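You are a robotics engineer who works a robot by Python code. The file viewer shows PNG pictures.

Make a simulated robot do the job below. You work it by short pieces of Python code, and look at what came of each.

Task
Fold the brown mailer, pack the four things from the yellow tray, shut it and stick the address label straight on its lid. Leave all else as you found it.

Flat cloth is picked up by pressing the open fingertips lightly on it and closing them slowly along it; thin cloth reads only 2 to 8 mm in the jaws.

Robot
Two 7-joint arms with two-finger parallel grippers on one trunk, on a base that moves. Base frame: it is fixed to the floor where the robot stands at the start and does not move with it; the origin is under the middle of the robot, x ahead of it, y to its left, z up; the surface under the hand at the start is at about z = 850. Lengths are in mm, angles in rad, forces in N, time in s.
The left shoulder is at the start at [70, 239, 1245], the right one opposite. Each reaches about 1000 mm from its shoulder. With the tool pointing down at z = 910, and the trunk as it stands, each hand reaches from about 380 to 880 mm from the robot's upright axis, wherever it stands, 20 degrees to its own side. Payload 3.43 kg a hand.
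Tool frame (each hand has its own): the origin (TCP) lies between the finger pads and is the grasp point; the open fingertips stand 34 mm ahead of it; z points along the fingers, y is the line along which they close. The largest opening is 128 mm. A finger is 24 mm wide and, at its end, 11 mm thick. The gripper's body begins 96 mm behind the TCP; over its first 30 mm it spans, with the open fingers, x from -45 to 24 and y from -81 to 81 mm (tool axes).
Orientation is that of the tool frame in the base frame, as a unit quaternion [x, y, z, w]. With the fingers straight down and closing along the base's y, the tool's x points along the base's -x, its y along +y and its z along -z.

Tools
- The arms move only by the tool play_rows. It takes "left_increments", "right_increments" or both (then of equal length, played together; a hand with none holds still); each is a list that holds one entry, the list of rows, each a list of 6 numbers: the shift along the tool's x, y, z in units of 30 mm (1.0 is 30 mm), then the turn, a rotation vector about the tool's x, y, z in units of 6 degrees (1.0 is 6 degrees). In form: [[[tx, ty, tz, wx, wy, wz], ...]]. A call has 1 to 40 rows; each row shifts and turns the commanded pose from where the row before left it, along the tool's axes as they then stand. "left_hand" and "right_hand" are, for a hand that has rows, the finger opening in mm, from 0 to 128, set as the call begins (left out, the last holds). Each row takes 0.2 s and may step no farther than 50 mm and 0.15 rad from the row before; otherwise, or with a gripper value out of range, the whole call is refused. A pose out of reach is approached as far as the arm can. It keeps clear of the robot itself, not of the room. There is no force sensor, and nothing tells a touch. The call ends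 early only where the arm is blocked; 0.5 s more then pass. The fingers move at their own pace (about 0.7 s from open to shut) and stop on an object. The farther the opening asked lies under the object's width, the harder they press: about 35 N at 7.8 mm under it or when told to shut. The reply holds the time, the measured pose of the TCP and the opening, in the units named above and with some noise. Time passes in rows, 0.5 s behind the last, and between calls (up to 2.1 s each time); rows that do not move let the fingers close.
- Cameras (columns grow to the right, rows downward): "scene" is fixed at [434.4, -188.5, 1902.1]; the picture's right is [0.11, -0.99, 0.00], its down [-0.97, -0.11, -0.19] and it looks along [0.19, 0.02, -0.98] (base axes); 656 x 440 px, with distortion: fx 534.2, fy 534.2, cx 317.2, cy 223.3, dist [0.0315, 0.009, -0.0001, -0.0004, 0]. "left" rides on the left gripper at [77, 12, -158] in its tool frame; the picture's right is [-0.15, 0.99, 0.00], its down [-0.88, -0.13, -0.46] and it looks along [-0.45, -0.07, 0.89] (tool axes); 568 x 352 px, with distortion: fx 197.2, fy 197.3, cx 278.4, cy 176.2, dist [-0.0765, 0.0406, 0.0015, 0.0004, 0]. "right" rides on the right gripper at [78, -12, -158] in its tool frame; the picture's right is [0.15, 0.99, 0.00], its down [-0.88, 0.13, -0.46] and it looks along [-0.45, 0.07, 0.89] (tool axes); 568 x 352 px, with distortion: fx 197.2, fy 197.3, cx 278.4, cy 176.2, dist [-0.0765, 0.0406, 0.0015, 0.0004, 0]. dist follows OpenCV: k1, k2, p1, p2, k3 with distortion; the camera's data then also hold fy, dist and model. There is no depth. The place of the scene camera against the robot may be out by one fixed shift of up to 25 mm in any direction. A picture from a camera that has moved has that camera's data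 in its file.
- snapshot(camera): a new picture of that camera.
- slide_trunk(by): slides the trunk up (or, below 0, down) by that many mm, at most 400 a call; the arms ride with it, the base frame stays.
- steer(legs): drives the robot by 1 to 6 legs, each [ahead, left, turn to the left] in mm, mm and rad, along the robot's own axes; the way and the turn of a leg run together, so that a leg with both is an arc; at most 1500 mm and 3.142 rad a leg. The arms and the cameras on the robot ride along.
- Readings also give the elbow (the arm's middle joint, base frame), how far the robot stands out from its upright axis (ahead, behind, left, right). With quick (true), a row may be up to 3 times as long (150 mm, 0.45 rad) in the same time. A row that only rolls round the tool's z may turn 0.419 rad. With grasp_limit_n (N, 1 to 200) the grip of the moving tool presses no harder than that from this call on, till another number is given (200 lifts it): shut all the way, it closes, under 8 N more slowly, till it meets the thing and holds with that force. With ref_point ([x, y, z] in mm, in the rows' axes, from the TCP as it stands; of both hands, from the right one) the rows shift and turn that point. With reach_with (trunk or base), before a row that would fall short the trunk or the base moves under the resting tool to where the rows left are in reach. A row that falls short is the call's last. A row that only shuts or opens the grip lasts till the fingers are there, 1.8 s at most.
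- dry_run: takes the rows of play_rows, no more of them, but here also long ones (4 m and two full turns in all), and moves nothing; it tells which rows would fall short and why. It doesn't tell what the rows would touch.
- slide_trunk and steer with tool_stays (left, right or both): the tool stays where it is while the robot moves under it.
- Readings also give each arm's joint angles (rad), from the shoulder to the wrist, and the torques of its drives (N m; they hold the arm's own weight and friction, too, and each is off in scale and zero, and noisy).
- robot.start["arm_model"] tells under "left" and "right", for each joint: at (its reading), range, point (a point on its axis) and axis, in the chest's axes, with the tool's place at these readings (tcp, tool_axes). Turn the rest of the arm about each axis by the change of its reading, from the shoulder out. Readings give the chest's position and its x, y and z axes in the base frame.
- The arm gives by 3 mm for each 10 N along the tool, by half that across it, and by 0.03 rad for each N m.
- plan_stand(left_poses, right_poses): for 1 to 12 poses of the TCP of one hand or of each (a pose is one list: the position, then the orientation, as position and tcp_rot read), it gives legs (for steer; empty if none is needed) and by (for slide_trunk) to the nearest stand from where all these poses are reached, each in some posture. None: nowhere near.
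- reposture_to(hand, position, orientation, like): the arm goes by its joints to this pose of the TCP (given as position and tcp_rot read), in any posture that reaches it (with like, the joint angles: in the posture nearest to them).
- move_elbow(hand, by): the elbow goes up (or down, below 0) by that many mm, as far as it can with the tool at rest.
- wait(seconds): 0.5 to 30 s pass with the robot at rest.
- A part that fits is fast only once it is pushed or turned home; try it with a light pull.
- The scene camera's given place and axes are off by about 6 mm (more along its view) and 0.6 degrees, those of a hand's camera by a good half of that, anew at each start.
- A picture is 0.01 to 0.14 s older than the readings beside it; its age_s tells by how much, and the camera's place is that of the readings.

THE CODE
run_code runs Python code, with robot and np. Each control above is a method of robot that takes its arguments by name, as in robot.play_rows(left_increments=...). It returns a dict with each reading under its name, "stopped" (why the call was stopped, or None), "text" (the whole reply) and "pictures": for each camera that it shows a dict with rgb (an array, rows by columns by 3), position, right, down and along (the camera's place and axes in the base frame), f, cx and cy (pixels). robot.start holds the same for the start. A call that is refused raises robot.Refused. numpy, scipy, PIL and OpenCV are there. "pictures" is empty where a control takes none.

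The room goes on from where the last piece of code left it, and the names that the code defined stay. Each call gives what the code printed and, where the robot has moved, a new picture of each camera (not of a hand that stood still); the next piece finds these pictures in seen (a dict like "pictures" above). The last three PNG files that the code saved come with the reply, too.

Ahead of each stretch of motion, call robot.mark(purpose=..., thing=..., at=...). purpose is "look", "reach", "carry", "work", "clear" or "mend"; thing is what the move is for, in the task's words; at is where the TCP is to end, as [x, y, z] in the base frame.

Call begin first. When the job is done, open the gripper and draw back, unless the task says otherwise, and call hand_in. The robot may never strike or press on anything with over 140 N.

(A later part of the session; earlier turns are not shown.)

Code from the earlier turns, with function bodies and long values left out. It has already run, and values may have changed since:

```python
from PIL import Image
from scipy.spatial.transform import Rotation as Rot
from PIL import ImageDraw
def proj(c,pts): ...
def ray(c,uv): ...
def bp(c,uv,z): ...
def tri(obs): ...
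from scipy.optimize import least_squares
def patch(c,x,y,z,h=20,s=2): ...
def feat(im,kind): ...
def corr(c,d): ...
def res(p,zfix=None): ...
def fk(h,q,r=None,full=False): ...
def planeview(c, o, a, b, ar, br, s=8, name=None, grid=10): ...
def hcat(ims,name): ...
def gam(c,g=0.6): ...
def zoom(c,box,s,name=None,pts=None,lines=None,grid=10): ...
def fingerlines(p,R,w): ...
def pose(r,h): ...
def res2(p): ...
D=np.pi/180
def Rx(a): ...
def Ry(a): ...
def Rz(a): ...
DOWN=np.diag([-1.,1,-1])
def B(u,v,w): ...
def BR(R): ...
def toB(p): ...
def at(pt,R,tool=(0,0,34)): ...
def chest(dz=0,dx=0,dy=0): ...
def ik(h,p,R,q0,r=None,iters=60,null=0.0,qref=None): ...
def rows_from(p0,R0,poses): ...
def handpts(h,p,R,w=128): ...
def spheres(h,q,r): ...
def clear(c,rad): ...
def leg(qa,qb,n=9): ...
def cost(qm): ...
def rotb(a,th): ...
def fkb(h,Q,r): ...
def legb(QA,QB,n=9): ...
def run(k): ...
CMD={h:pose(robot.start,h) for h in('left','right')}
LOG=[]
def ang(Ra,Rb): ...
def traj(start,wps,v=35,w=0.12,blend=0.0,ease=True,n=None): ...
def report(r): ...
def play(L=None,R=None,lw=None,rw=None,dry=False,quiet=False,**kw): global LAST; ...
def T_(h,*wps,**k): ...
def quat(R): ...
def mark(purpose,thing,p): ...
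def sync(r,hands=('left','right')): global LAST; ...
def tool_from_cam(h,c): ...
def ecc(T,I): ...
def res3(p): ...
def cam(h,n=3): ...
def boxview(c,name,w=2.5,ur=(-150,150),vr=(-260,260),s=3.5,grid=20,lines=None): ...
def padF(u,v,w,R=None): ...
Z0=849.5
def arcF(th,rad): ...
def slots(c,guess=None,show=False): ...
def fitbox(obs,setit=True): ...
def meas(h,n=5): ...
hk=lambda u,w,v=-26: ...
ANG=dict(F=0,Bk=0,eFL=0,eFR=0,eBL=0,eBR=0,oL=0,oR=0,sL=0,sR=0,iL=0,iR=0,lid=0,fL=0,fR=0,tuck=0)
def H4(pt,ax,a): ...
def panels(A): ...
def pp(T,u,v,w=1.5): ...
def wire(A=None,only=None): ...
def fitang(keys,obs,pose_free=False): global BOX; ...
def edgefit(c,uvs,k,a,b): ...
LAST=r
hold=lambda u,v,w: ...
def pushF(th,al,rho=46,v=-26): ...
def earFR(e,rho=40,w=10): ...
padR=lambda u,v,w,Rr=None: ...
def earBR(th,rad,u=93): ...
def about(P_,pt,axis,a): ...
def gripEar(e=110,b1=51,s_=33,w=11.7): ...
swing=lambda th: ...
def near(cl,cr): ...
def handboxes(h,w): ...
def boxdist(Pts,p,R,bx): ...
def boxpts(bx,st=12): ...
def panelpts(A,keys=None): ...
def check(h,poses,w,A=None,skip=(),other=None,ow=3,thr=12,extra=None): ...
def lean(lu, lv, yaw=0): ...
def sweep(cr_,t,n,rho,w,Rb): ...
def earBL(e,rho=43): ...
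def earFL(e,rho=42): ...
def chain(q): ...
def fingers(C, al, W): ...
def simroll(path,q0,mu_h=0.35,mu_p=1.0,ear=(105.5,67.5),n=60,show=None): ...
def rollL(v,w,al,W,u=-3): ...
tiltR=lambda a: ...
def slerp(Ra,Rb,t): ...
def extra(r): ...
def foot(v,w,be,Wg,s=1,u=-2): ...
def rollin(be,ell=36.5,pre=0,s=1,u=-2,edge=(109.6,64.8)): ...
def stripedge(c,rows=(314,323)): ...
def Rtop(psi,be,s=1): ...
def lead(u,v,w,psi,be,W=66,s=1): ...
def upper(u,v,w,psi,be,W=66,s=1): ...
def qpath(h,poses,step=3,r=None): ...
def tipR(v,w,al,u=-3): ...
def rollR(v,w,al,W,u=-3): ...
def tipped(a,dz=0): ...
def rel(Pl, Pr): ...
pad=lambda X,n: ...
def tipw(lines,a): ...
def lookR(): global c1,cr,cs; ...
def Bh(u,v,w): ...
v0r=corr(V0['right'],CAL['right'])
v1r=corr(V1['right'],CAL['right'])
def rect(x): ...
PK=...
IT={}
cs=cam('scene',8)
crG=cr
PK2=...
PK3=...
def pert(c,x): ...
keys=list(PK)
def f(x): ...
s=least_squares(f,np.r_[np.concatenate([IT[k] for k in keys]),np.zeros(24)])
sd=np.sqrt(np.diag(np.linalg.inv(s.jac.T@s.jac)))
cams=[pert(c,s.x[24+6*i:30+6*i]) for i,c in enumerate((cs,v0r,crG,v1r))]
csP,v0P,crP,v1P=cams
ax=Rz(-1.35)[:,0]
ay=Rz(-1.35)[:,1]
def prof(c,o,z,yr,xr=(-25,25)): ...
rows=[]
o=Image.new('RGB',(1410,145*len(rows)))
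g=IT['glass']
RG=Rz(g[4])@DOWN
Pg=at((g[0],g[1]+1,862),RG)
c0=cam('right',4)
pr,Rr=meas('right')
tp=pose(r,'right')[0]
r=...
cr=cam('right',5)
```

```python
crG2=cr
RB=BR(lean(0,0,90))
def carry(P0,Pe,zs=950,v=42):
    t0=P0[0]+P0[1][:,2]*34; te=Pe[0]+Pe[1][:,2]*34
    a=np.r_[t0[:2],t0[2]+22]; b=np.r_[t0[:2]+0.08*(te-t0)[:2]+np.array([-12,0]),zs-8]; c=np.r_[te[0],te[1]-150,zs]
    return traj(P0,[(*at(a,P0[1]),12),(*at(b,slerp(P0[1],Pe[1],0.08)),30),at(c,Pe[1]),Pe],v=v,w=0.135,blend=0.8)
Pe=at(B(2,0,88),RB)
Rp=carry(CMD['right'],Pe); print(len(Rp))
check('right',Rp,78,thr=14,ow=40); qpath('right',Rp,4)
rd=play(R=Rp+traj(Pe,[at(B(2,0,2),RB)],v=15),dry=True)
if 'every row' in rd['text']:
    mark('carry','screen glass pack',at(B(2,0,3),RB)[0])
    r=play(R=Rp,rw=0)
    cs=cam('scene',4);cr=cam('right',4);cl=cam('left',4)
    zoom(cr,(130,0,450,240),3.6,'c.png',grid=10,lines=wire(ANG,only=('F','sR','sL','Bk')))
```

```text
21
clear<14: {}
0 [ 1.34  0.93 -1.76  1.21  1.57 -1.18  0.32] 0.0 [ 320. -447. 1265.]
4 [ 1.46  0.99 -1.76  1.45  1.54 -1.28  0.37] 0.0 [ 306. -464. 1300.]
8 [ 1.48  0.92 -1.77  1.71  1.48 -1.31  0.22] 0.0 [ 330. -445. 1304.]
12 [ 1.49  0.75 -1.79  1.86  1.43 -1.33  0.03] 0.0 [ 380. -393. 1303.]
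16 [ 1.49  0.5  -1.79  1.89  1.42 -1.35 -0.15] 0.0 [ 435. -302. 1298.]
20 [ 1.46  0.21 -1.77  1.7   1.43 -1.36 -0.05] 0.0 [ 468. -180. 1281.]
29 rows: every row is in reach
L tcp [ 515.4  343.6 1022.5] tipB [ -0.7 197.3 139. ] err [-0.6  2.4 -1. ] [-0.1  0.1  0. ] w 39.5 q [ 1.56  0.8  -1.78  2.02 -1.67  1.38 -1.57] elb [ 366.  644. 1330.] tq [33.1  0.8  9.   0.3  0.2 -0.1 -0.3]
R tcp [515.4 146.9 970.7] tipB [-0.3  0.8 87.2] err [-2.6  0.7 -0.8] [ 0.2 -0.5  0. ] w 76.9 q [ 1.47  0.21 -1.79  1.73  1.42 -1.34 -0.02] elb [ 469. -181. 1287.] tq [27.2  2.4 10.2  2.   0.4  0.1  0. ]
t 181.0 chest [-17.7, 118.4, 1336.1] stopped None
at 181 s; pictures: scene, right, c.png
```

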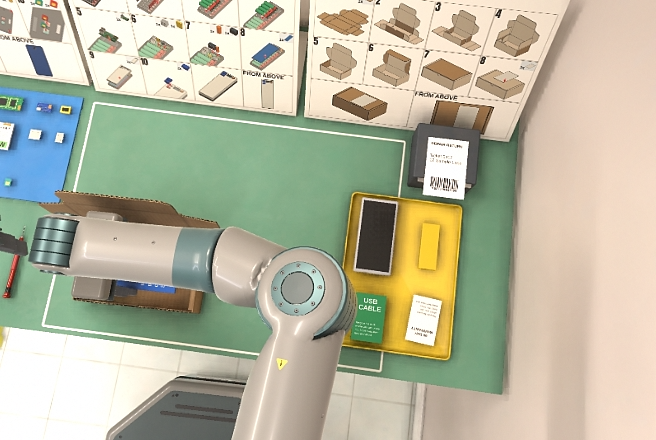

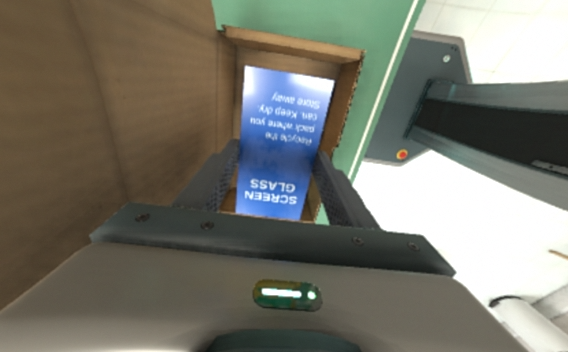

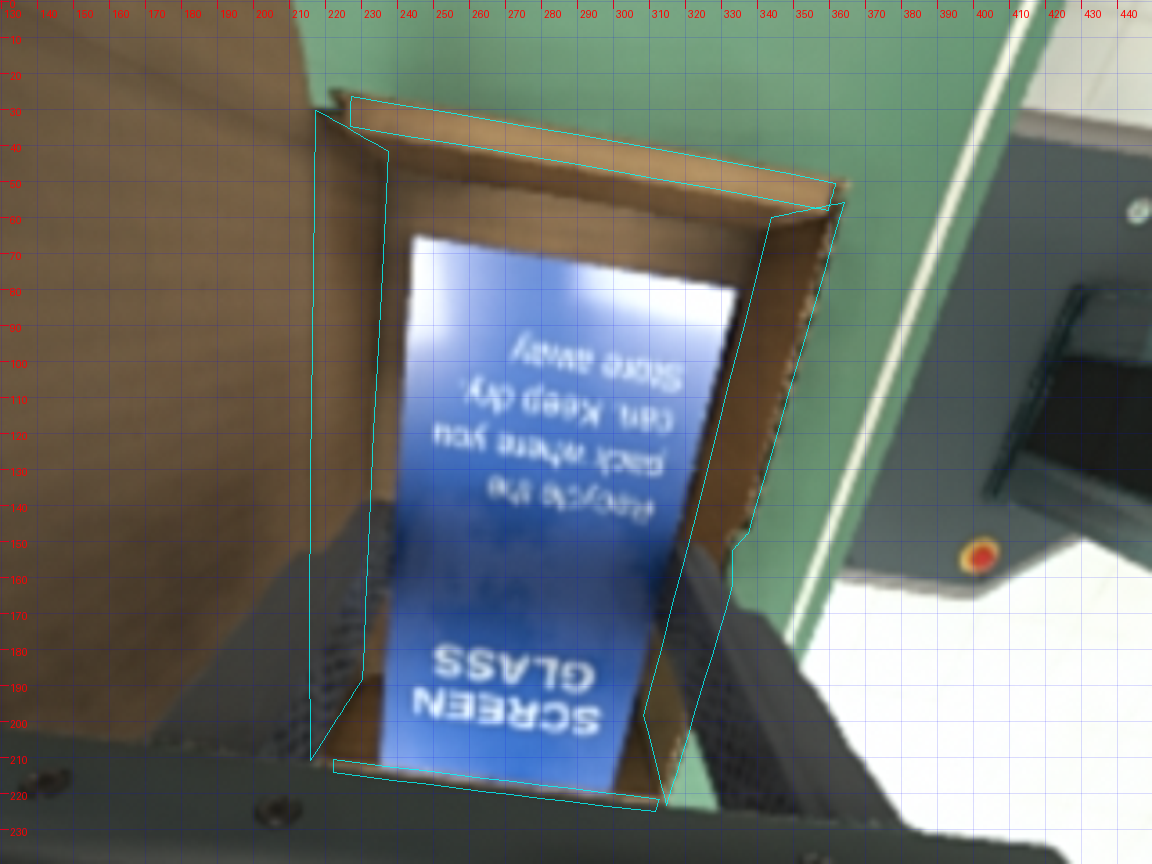

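```python
Pd=at(B(4,-0.5,1.5),RB)
r=play(R=T_('right',(*at(B(4,-0.5,16),RB),22),(*Pd,7),blend=0.6),rw=0)
cr=cam('right',4); ok=pose(r,'right')[0][2]-Pd[0][2]<4
def fetch(P0,Pg,zs=945,v=45):
    t0=P0[0]+P0[1][:,2]*34; te=Pg[0]+Pg[1][:,2]*34
    return [P0]+traj(P0,[(*at(np.r_[t0[:2],Z0+78],P0[1]),26),at(np.r_[t0[0],t0[1]-90,zs],slerp(P0[1],Pg[1],0.12)),at(np.r_[te[:2],915],Pg[1]),(*at(te+np.array([0,0,20]),Pg[1]),22),(*Pg,10)],v=v,w=0.135,blend=0.7)
g=IT['phone']; Pg=at((g[0]+0.5,g[1]+0.5,864),Rz(g[4])@DOWN)
Rp=fetch(Pd,Pg); print(len(Rp)); check('right',Rp,85,thr=8,ow=40)
if ok:
    mark('reach','phone',Pg[0])
    r=play(R=Rp,rw=85)
    cs=cam('scene',4);c0=cam('right',4); pr,Rr=meas('right'); print('tips',(pr+Rr[:,2]*34).round(1))
    hcat([zoom(cr,(190,0,400,230),3.4,grid=10),zoom(c0,(190,0,400,230),3.4,grid=10)],'c.png')
    zoom(cs,(40,170,260,330),4.5,'a.png',grid=10)
```

```text
L tcp [ 515.   343.6 1022.8] tipB [ -1.1 197.3 139.3] err [-1.   2.4 -0.7] [-0.1  0.1  0. ] w 39.5 q [ 1.56  0.8  -1.78  2.02 -1.67  1.38 -1.57] elb [ 369.  644. 1325.] tq [33.7 -0.   9.9 -0.4  0.1 -0.2 -0.3]
R tcp [519.8 145.5 886.3] tipB [ 3.9 -0.6  2.8] err [-0.2 -0.2  1.3] [ 0.2 -0.2  0. ] w 76.9 q [ 1.36  0.19 -1.86  1.62  1.33 -1.25 -0.07] elb [ 458. -173. 1238.] tq [23.4  1.3  7.2  1.4 -0.   0.2  0.1]
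t 182.8 chest [-18.1, 118.1, 1336.0] stopped None
22
clear<8: {'tip+/table': (1.5, 0), 'tip+/base': (-1.5, 0), 'tip-/table': (1.5, 0), 'tip-/base': (-1.5, 0), 'tip-/Bk': (7.5, 0), 'fin-/Bk': (5.9, 0), 'tip-/fR': (5.3, 7), 'fin-/fR': (3.7, 7)}
L tcp [ 514.7  341.2 1022.4] tipB [ -1.4 194.9 138.9] err [-1.3  0.  -1.1] [-0.1  0.1  0. ] w 39.5 q [ 1.57  0.8  -1.78  2.02 -1.67  1.39 -1.57] elb [ 368.  639. 1327.] tq [34.4  0.4  9.1  0.2 -0.1  0.  -0.1]
R tcp [ 632.6 -285.5  897.4] tipB [ 116.9 -431.8   13.9] err [-1.  -1.2 -0.6] [-0.1 -0.6 -0.3] w 84.9 q [ 1.36  0.85 -1.77  1.38  1.48 -1.19  0.6 ] elb [ 344. -426. 1265.] tq [24.8  5.8  8.5  1.   0.1  0.1  0. ]
t 188.6 chest [-17.7, 115.7, 1334.8] stopped None
tips [ 632.6 -286.   863.2]
at 189 s; pictures: scene, right, c.png, a.png
```

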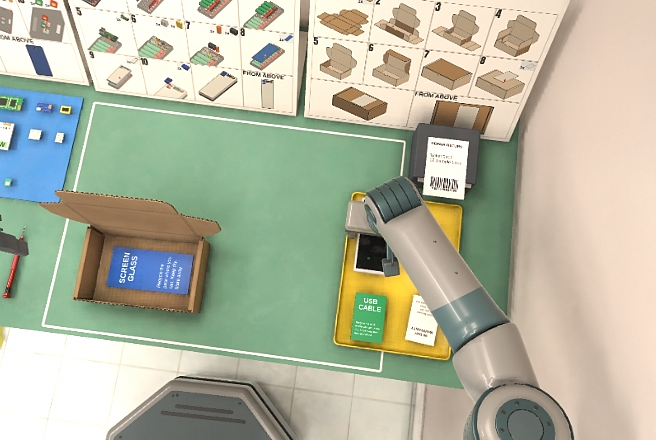

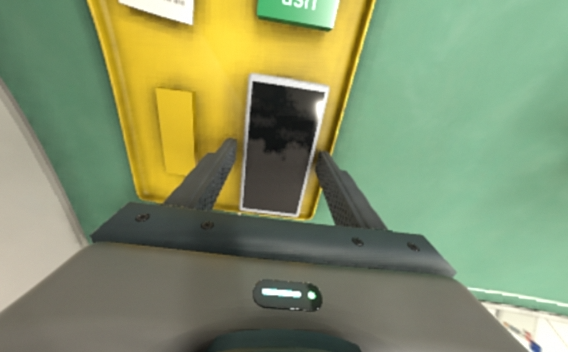

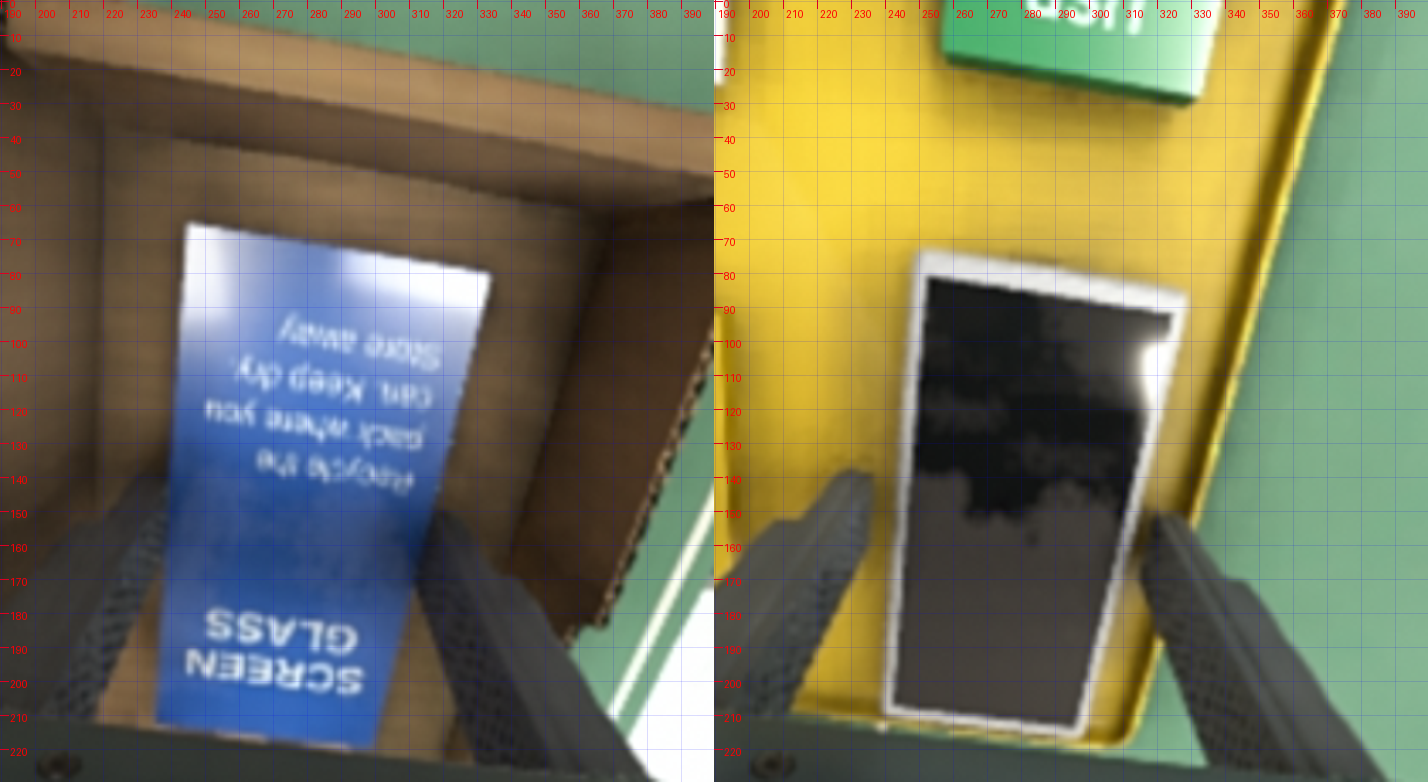

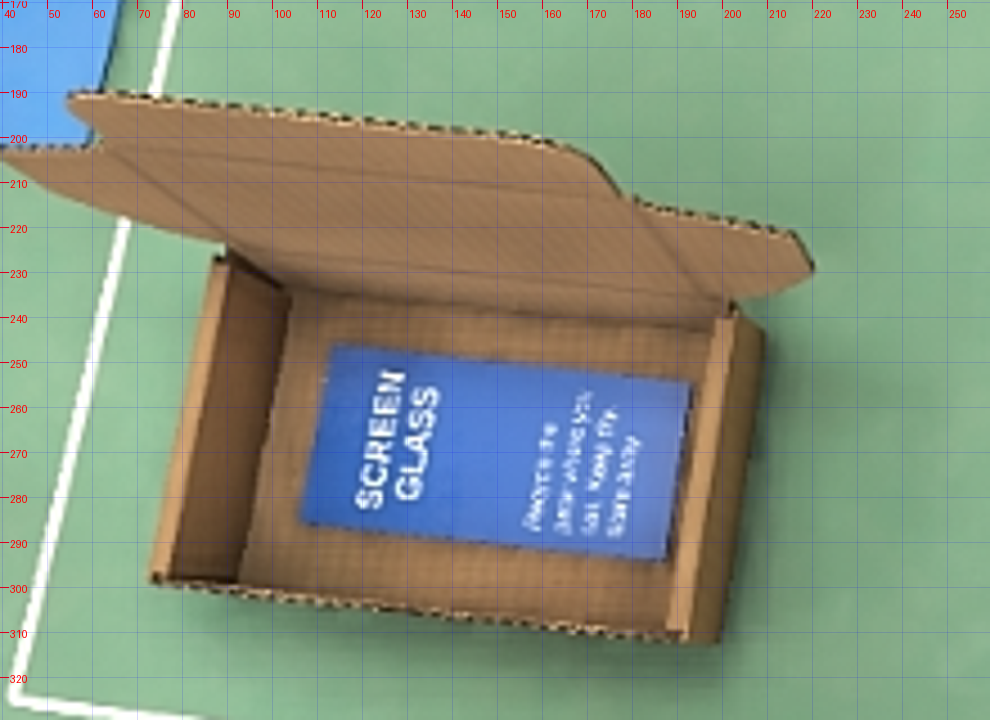

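```python
r=play(R=[CMD['right']]*2,rw=0,grasp_limit_n=20)
if 66<r['right_width']<72:
    Pd=at(B(4,-0.5,7.5),RB)
    def carry(P0,Pd,zs=945,v=42):
        t0=P0[0]+P0[1][:,2]*34; te=Pd[0]+Pd[1][:,2]*34
        a=np.r_[t0[:2],t0[2]+22]; b=np.r_[t0[:2]+0.08*(te-t0)[:2]+np.array([-12,0]),zs-8]; c=np.r_[te[0]-10,te[1]-150,zs]
        return traj(P0,[(*at(a,P0[1]),12),(*at(b,slerp(P0[1],Pd[1],0.08)),30),at(c,Pd[1]),at(np.r_[te[0]-1,te[1]-4,zs-6],Pd[1]),(*at(np.r_[te[:2],Z0+66],Pd[1]),16),(*at(te+np.array([0,0,13]),Pd[1]),20),(*Pd,6)],v=v,w=0.135,blend=0.7)
    Rp=carry(CMD['right'],Pd); print(len(Rp)); check('right',Rp,70,thr=12,ow=40)
    mark('carry','phone',Pd[0])
    r=play(R=Rp,rw=0)
    cr=cam('right',4); cl=cam('left',4)
    zoom(cr,(190,0,400,230),4,'c.png',grid=10)
```

```text
L tcp [ 514.7  341.1 1022.5] tipB [ -1.4 194.8 139. ] err [-1.3 -0.1 -1. ] [-0.1  0.1  0. ] w 39.5 q [ 1.57  0.8  -1.78  2.02 -1.67  1.39 -1.57] elb [ 368.  639. 1327.] tq [33.6  0.9  9.9 -0.   0.1  0.1 -0.2]
R tcp [ 633.2 -285.8  898.6] tipB [ 117.5 -432.1   15.1] err [-0.4 -1.5  0.6] [-0.1 -0.5 -0.3] w 71.8 q [ 1.36  0.85 -1.77  1.38  1.48 -1.19  0.59] elb [ 344. -426. 1265.] tq [24.7  5.2  8.9  1.4  0.4  0.4 -0. ]
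t 189.7 chest [-17.8, 115.7, 1334.8] stopped None
26
clear<12: {'house/lid': (9.3, 25), 'tip+/base': (4.5, 25), 'tip-/base': (4.5, 25), 'tip+/table': (7.5, 25), 'tip-/table': (7.5, 25)}
L tcp [ 515.9  342.2 1022.9] tipB [ -0.2 195.9 139.4] err [-0.1  1.  -0.6] [-0.1  0.1  0. ] w 39.5 q [ 1.56  0.8  -1.78  2.02 -1.67  1.38 -1.57] elb [ 367.  644. 1330.] tq [33.   0.9  9.6 -0.2  0.  -0.1 -0.2]
R tcp [518.7 147.8 892.1] tipB [2.8 1.6 8.6] err [-1.3  2.1  1.1] [ 0.1 -0.2 -0.3] w 71.8 q [ 1.35  0.19 -1.84  1.63  1.32 -1.28 -0.06] elb [ 462. -172. 1236.] tq [24.8  2.5  8.8  1.6  0.1  0.4 -0. ]
t 195.1 chest [-17.9, 117.7, 1336.9] stopped None
at 195 s; pictures: scene, right, c.png
```

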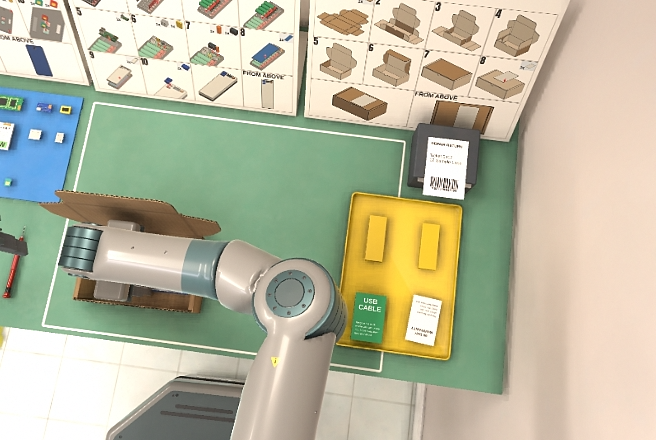

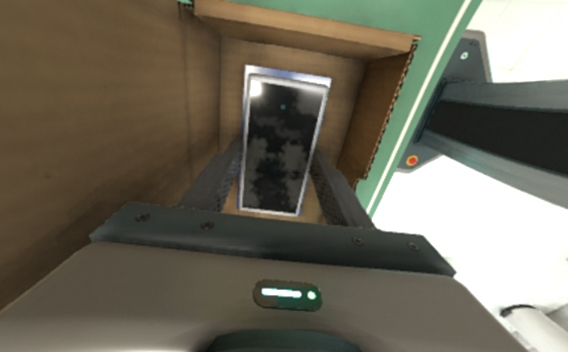

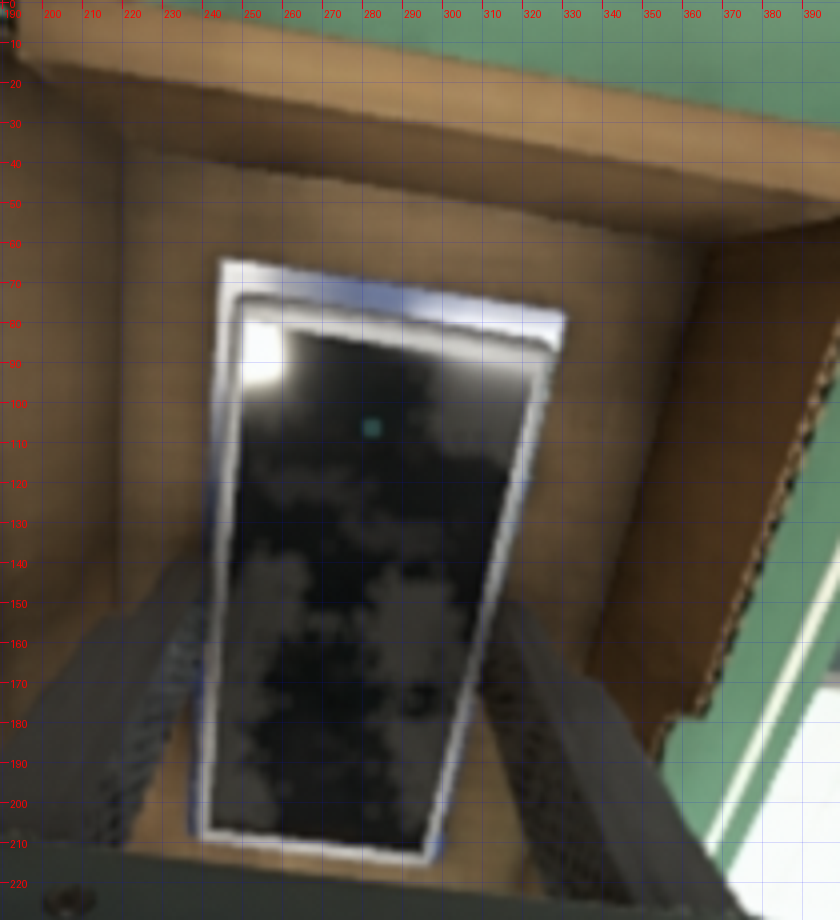

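```python
def fetch(P0,Pg,zs=945,v=45):
    t0=P0[0]+P0[1][:,2]*34; te=Pg[0]+Pg[1][:,2]*34
    return [P0]+traj(P0,[(*at(np.r_[t0[:2],Z0+76],P0[1]),26),at(np.r_[t0[0]-18,t0[1]-90,zs],slerp(P0[1],Pg[1],0.12)),at(np.r_[te[:2],918],Pg[1]),(*at(te+np.array([0,0,20]),Pg[1]),22),(*Pg,10)],v=v,w=0.135,blend=0.7)
g=IT['usb']; Pg=at((g[0]+0.5,g[1]+0.5,866),Rz(g[4])@DOWN)
Rp=fetch(CMD['right'],Pg); print(len(Rp)); check('right',Rp,80,thr=12,ow=40); qpath('right',Rp,30)
mark('reach','USB cable box',Pg[0])
r=play(R=Rp,rw=80)
cs=cam('scene',4);c0=cam('right',4); pr,Rr=meas('right'); print('tips',(pr+Rr[:,2]*34).round(1))
zoom(c0,(120,30,400,230),4,'c.png',grid=10)
zoom(cs,(40,170,260,330),4.5,'a.png',grid=10)
```

```text
22
clear<12: {'tip+/table': (7.5, 0), 'tip+/base': (4.5, 0), 'tip-/table': (7.5, 0), 'tip-/base': (4.5, 0), 'tip-/Bk': (10.6, 0), 'fin-/Bk': (8.9, 0), 'fin-/lid': (10.6, 1), 'house/lid': (9.3, 0)}
0 [ 1.34  0.19 -1.84  1.6   1.33 -1.27 -0.09] 0.0 [ 460. -170. 1233.]
21 [ 1.31  1.12 -1.81  1.91  1.29 -1.17  0.88] 0.0 [ 251. -494. 1276.]
L tcp [ 514.1  343.3 1021.7] tipB [ -1.9 197.  138.2] err [-1.9  2.1 -1.8] [-0.1 -0.  -0.1] w 39.5 q [ 1.56  0.8  -1.78  2.01 -1.67  1.38 -1.57] elb [ 368.  640. 1327.] tq [33.   1.6  8.7  0.3  0.1 -0.1 -0.3]
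R tcp [ 473.8 -283.9  900.7] tipB [ -42.1 -430.4   17.2] err [-1.9 -0.1  0.7] [-0.5 -0.2 -0.1] w 79.7 q [ 1.32  1.13 -1.81  1.93  1.28 -1.18  0.89] elb [ 245. -497. 1272.] tq [16.2  6.4  8.8  2.5  0.2  0.2  0.1]
t 200.2 chest [-20.1, 120.6, 1335.7] stopped None
tips [ 474.8 -284.3  868.4]
at 200 s; pictures: scene, right, c.png, a.png
```

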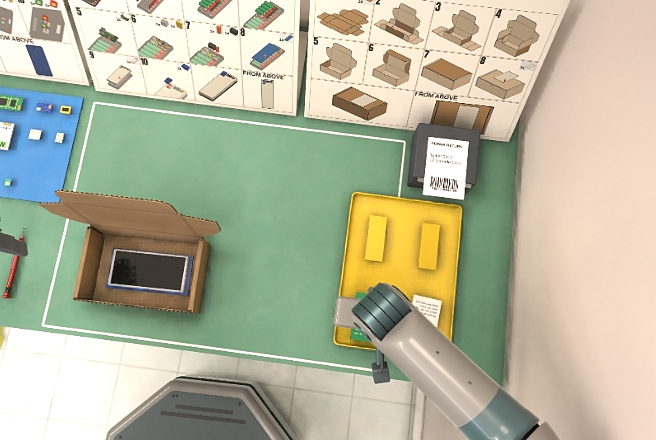

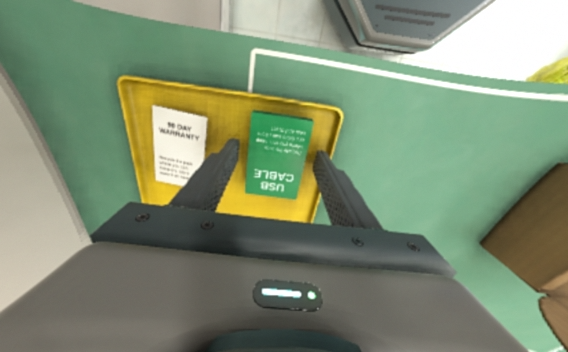

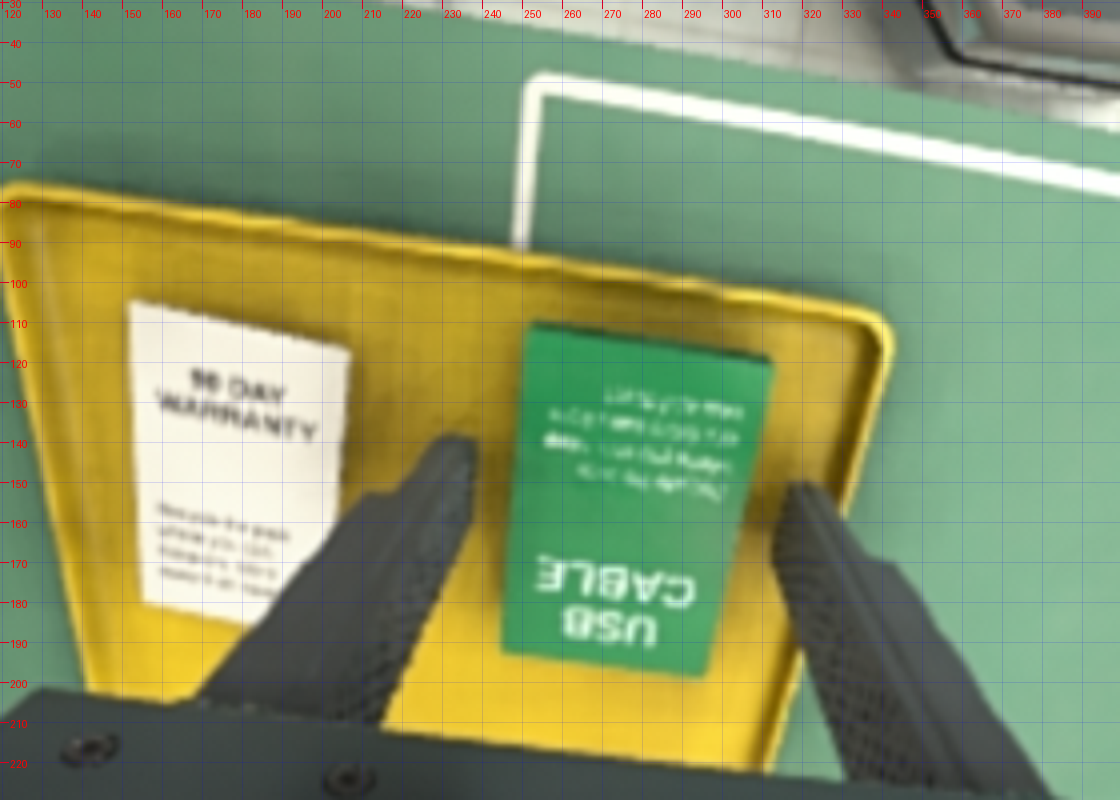

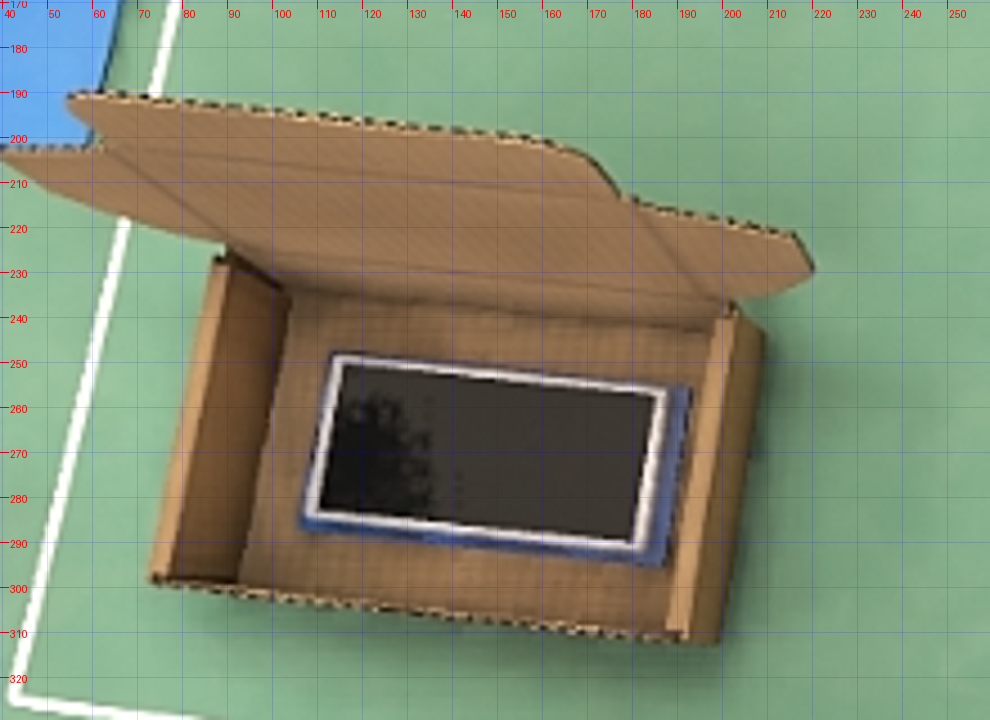

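```python
cu=cam('right',8)
# wall: table/wall junction and wall points
zoom(gam(cu,0.8),(0,20,140,260),4,'b.png',grid=10)
zoom(cs,(440,60,656,440),3,'a.png',grid=10)
g=IT['card']; Pc=at((g[0],g[1],863),Rz(g[4])@DOWN)
q0=LAST['right_joint angles']
def sweep_elbow(h,P_,q0,r,j=2,vals=np.arange(-2.5,-1.0,0.25)):
    for v_ in vals:
        qr=np.array(q0,float); qr[j]=v_; q=qr.copy()
        for it in range(40):
            t,Rt,pts,ax=fk(h,q,r,True); e=np.r_[(P_[0]-t)/300,Rot.from_matrix(P_[1]@Rt.T).as_rotvec()]
            J=np.r_[np.cross(ax,t-pts).T/300,ax.T]; J[:,j]=0; dq=J.T@np.linalg.solve(J@J.T+1e-4*np.eye(6),e); q=q+dq*min(1,0.3/max(np.abs(dq).max(),1e-9))
        print('  ',np.round(q,2),round(np.abs(e).max(),3),pts[3].round(0))
for dz,dy,dx in((0,0,0),(120,0,0),(0,0,-100)):
    r2=dict(LAST); r2['chest position']=list(np.array(LAST['chest position'])+[dx,dy,dz]); print(dx,dy,dz); sweep_elbow('right',Pc,q0,r2)
print(LAST['stands out'],LAST['robot x, y, heading'])
```

```text
0 0 0
   [ 1.79  1.11 -2.5   1.72  1.58 -0.83  0.68] 0.0 [ 254. -493. 1359.]
   [ 1.63  1.17 -2.25  1.72  1.5  -0.95  0.67] 0.0 [ 233. -504. 1330.]
   [ 1.46  1.22 -2.    1.72  1.44 -1.05  0.66] 0.0 [ 218. -510. 1305.]
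   [ 1.27  1.24 -1.75  1.72  1.39 -1.13  0.65] 0.0 [ 206. -513. 1282.]
   [ 1.08  1.24 -1.5   1.72  1.35 -1.21  0.63] 0.0 [ 195. -514. 1260.]
   [ 0.89  1.23 -1.25  1.72  1.3  -1.28  0.61] 0.0 [ 185. -512. 1237.]
0 0 120
   [ 1.5   0.95 -2.5   1.5   1.61 -0.58  0.66] 0.0 [ 306. -457. 1413.]
   [ 1.37  1.03 -2.25  1.5   1.5  -0.71  0.65] 0.0 [ 278. -473. 1389.]
   [ 1.21  1.07 -2.    1.5   1.42 -0.82  0.64] 0.0 [ 255. -482. 1365.]
   [ 1.05  1.1  -1.75  1.5   1.34 -0.92  0.61] 0.0 [ 236. -486. 1342.]
   [ 0.88  1.1  -1.5   1.5   1.28 -1.01  0.58] 0.0 [ 218. -487. 1319.]
   [ 0.72  1.09 -1.25  1.5   1.21 -1.11  0.55] 0.0 [ 201. -484. 1294.]
-100 0 0
   [ 1.72  0.88 -2.5   1.37  1.91 -0.81  0.43] 0.0 [ 233. -436. 1357.]
   [ 1.6   0.95 -2.25  1.37  1.75 -0.94  0.47] 0.0 [ 213. -453. 1327.]
   [ 1.47  1.   -2.    1.37  1.62 -1.05  0.49] 0.0 [ 197. -464. 1298.]
   [ 1.32  1.03 -1.75  1.37  1.52 -1.16  0.49] 0.0 [ 184. -469. 1270.]
   [ 1.16  1.03 -1.5   1.37  1.42 -1.26  0.47] 0.0 [ 173. -470. 1242.]
   [ 1.01  1.01 -1.25  1.37  1.32 -1.36  0.45] 0.0 [ 164. -467. 1213.]
[588.0, 299.0, 603.0, 689.0] [-23.0, 116.4, -0.0]
at 200 s; pictures: b.png, a.png
```

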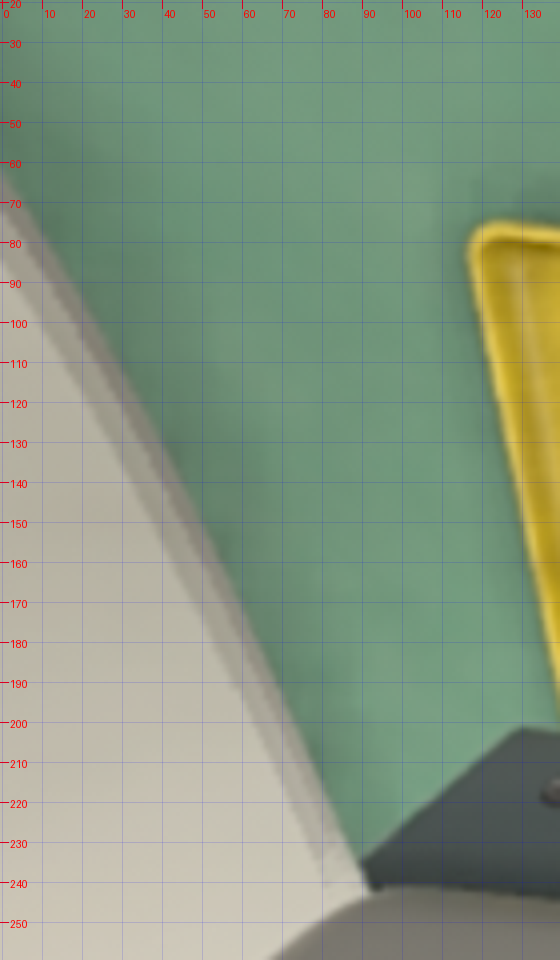

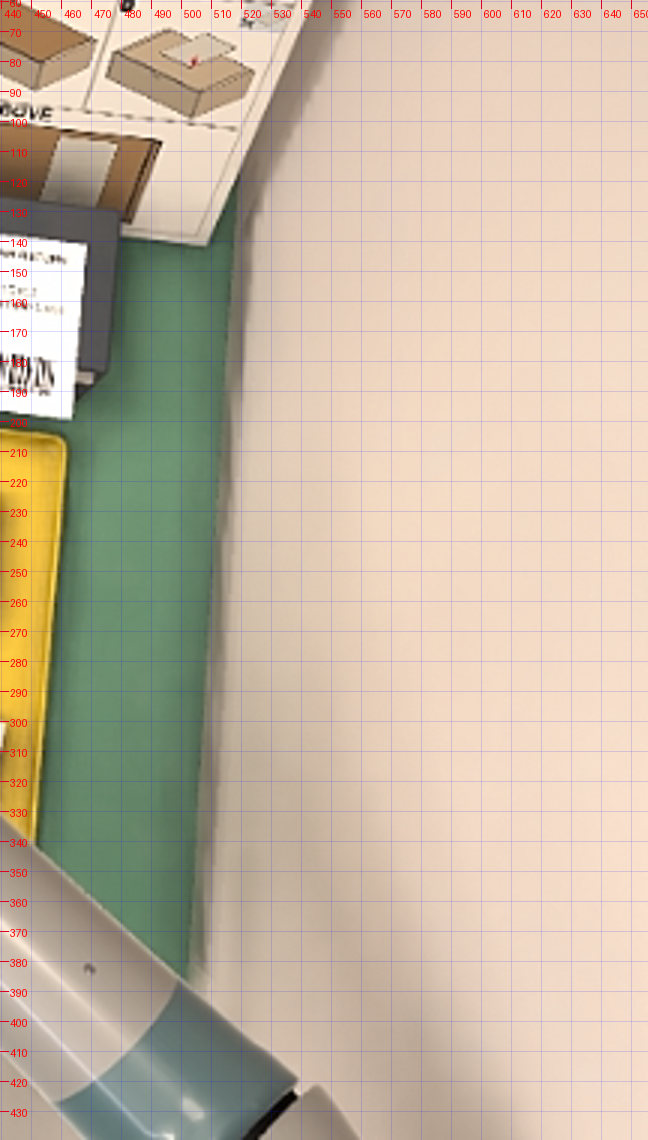

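```python
print('table edge',bp(cs,(517,125),Z0),bp(cs,(502,385),Z0))
zoom(csP,(380,370,470,440),8,'a.png',grid=10)
for ps,rr in LOG[-40:]: pass
print([(round(rr['right_elbow'][1]),round(rr['robot x, y, heading'][1]-rr['stands out'][3])) for ps,rr in LOG[-30:]])
zoom(v0r,(120,0,300,120),6,'b.png',grid=10)
```

```text
table edge [[ 899.252 -558.006  849.5  ]] [[ 377.967 -547.555  849.5  ]]
[(-371, -454), (-371, -454), (-371, -458), (-371, -458), (-373, -458), (-373, -457), (-461, -548), (-470, -554), (-458, -543), (-327, -412), (-296, -378), (-257, -333), (-180, -260), (-226, -302), (-228, -304), (-235, -312), (-237, -314), (-259, -332), (-277, -348), (-228, -300), (-254, -323), (-466, -540), (-449, -526), (-450, -526), (-181, -244), (-173, -242), (-426, -502), (-426, -500), (-172, -240), (-497, -573)]
at 200 s; pictures: a.png, b.png
```

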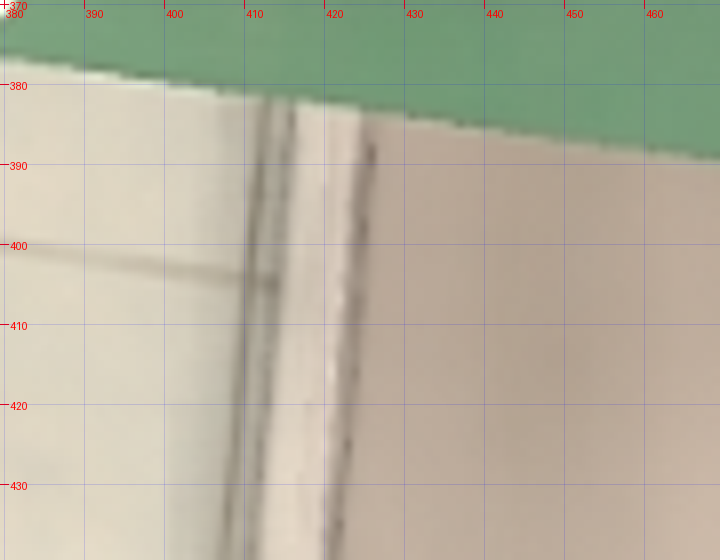

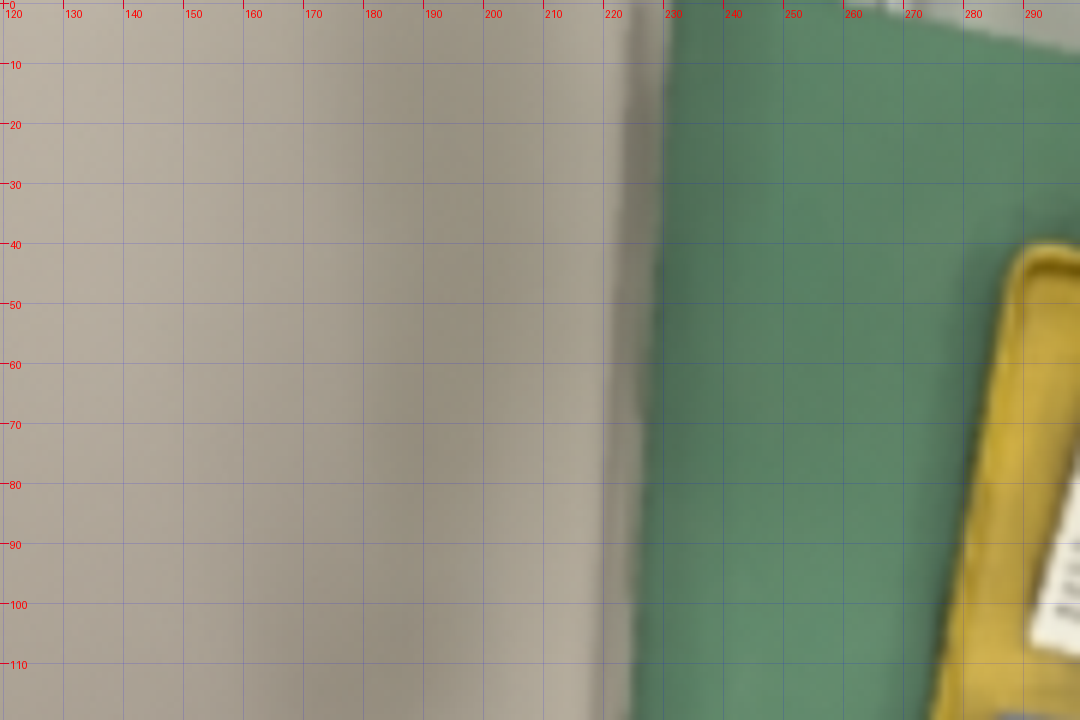

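```python
print('skirting',bp(csP,(414.5,400),0),bp(csP,(425,400),90)); print(LAST['chest axes'],[rr['chest axes'][2] for ps,rr in LOG[-5:]])
mark('mend','right elbow clear of the wall',CMD['right'][0])
r=robot.steer(legs=[[0,110,0]],tool_stays='both'); LAST=r; print(r['stopped']); report(r); print(r['robot x, y, heading'],r['stands out'],r['chest axes'])
c0=cam('right',6); cl=cam('left',6); cs=cam('scene',4)
zoom(c0,(120,30,400,230),4,'c.png',grid=10,lines=[list(rect(IT[k]))+[rect(IT[k])[0]] for k in ('usb','card')])
zoom(cu,(120,30,400,230),4,'b.png',grid=10,lines=[list(rect(IT[k]))+[rect(IT[k])[0]] for k in ('usb','card')])
```

```text
skirting [[ 249.618 -542.149    0.   ]] [[ 262.341 -559.15    90.   ]]
[[1.0, -0.0009, -0.0023], [0.0009, 1.0, -0.0029], [0.0023, 0.0029, 1.0]] [[0.0039, 0.0011, 1.0], [0.0043, -0.0004, 1.0], [0.0042, -0.0004, 1.0], [0.0044, 0.0012, 1.0], [0.0023, 0.0029, 1.0]]
None
L tcp [ 515.9  339.5 1023.5] tipB [ -0.1 193.4 140. ] err [-0.1 -1.7  0. ] [ 0.1  0.  -0.1] w 39.5 q [ 1.54  0.56 -1.74  1.96 -1.67  1.41 -1.38] elb [ 426.  662. 1320.] tq [35.8  1.9  9.5  0.4 -0.1 -0.  -0.1]
R tcp [ 475.6 -285.6  898.8] tipB [ -40.3 -431.9   15.3] err [-0.1 -1.8 -1.2] [-0.1 -0.1 -0.1] w 79.7 q [ 1.31  1.27 -1.8   1.77  1.38 -1.12  0.58] elb [ 197. -414. 1289.] tq [15.8  7.3  9.   1.6  0.1  0.2  0.1]
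t 203.1 chest [-19.0, 222.6, 1336.0] stopped None
[-20.8, 227.1, 0.002] [587.0, 299.0, 508.0, 715.0] [[1.0, -0.0004, -0.0037], [0.0004, 1.0, 0.0017], [0.0037, -0.0017, 1.0]]
at 203 s; pictures: scene, right, left, c.png, b.png
```

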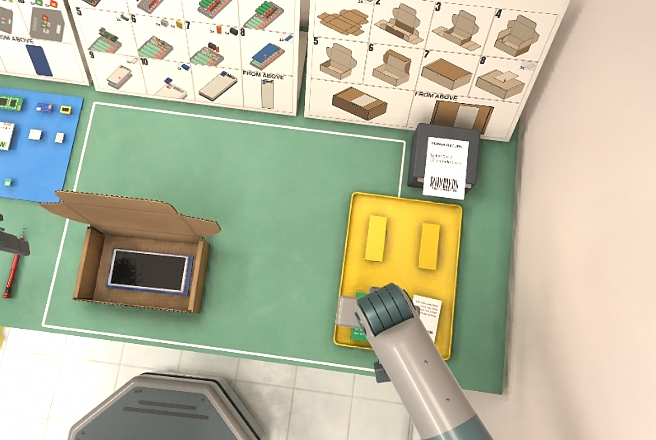

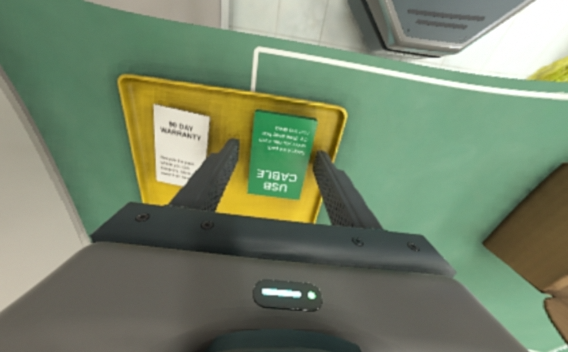

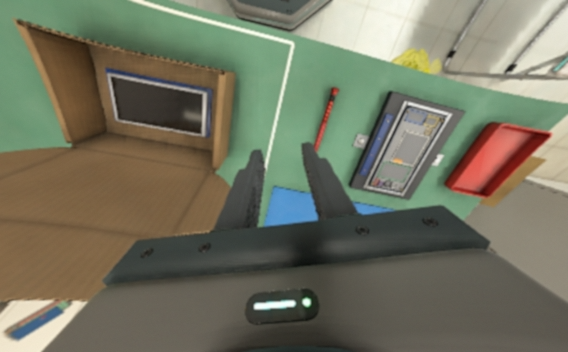

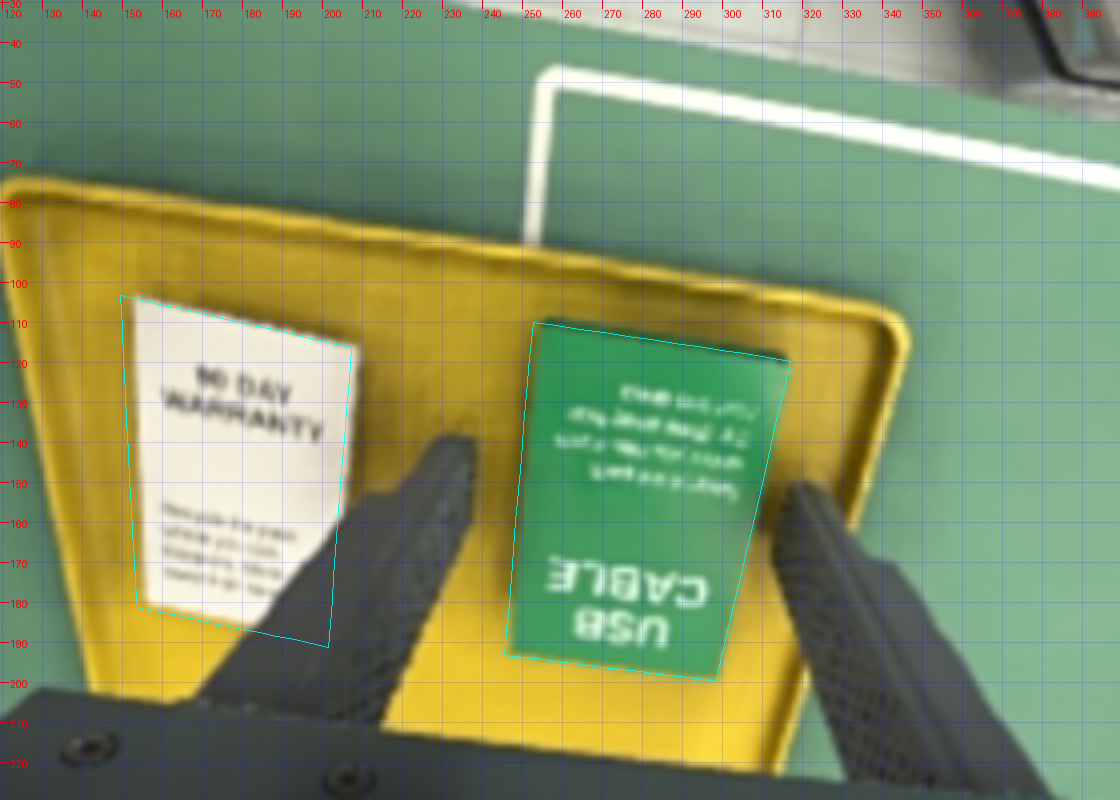

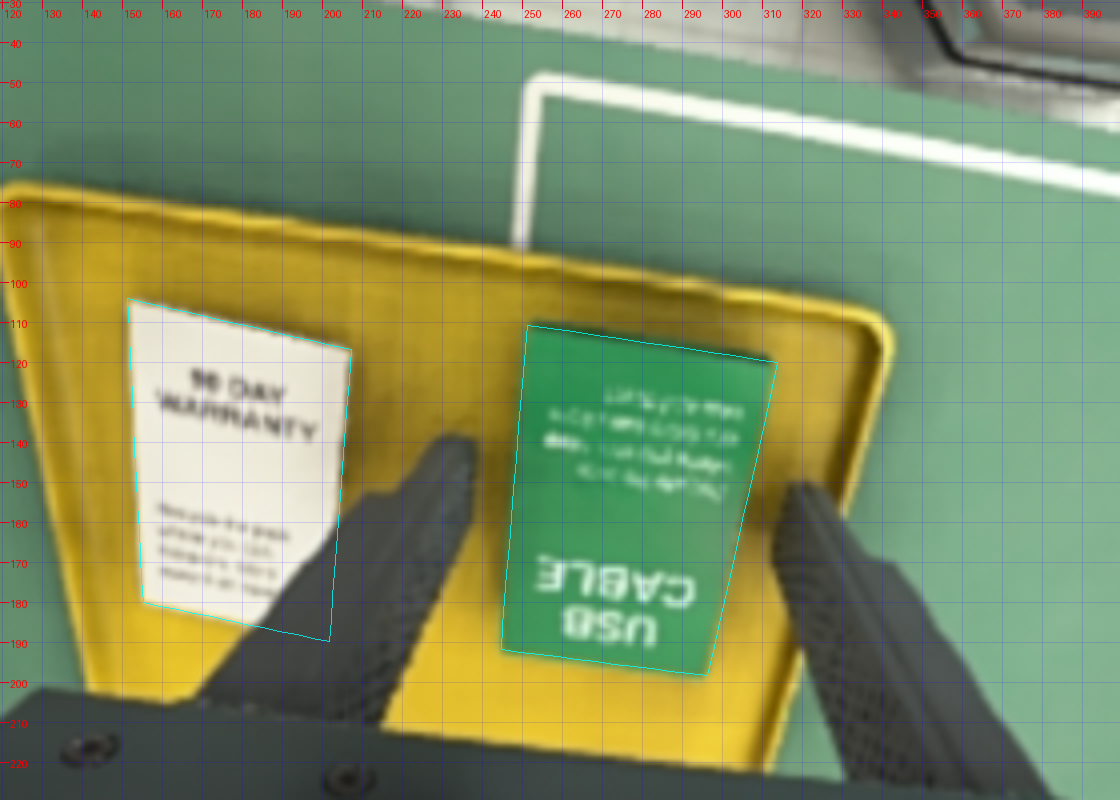

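```python
mark('reach','USB cable box',CMD['right'][0])
p,R_=CMD['right']
r=play(R=[(p+np.array([0,1.5,0]),R_)]*2,rw=0,grasp_limit_n=16)
if 54<r['right_width']<62:
    dz=pose(r,'right')[0][2]-34-864
    Pd=at(B(4,36,16.6+dz-1),BR(DOWN))
    Rp=carry(CMD['right'],Pd); print(len(Rp),dz); check('right',Rp,60,thr=12,ow=40)
    rd=play(R=Rp,dry=True)
    if 'every row' in rd['text']:
        mark('carry','USB cable box',Pd[0])
        r=play(R=Rp,rw=0)
        cr=cam('right',4); cl=cam('left',4)
        zoom(cr,(130,40,400,230),4,'c.png',grid=10)
```

```text
L tcp [ 515.7  340.  1023.5] tipB [ -0.3 193.9 140. ] err [-0.3 -1.2  0. ] [ 0.1  0.  -0.1] w 39.5 q [ 1.54  0.56 -1.74  1.96 -1.67  1.41 -1.38] elb [ 426.  662. 1320.] tq [38.   0.7  9.4  0.5  0.   0.1 -0.1]
R tcp [ 475.1 -283.8  900.1] tipB [ -40.9 -430.    16.6] err [-0.6 -1.5  0.1] [ 0.   0.  -0.1] w 59.4 q [ 1.31  1.27 -1.8   1.77  1.38 -1.12  0.58] elb [ 196. -412. 1286.] tq [16.3  7.8  9.4  0.9  0.3  0.1 -0. ]
t 204.2 chest [-19.2, 223.0, 1336.0] stopped None
21 2.1000000000000227
clear<12: {'house/HAND': (27.3, 15)}
21 rows: every row is in reach
L tcp [ 516.5  341.9 1022.5] tipB [  0.5 195.7 139. ] err [ 0.5  0.7 -1. ] [ 0.   0.  -0.1] w 39.5 q [ 1.54  0.56 -1.74  1.96 -1.67  1.41 -1.38] elb [ 426.  662. 1320.] tq [36.2  0.6  9.1  0.   0.1 -0.1 -0.2]
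R tcp [520.2 181.9 901. ] tipB [ 4.3 35.7 17.5] err [ 0.2 -0.3 -0.2] [ 0.  -0.2  0.1] w 56.5 q [ 1.3   0.37 -1.75  1.76  1.26 -1.35  1.44] elb [ 441. -140. 1220.] tq [23.6  2.2  8.3  1.9  0.2  0.3 -0.1]
t 208.9 chest [-17.0, 227.1, 1335.5] stopped None
at 209 s; pictures: scene, right, c.png
```

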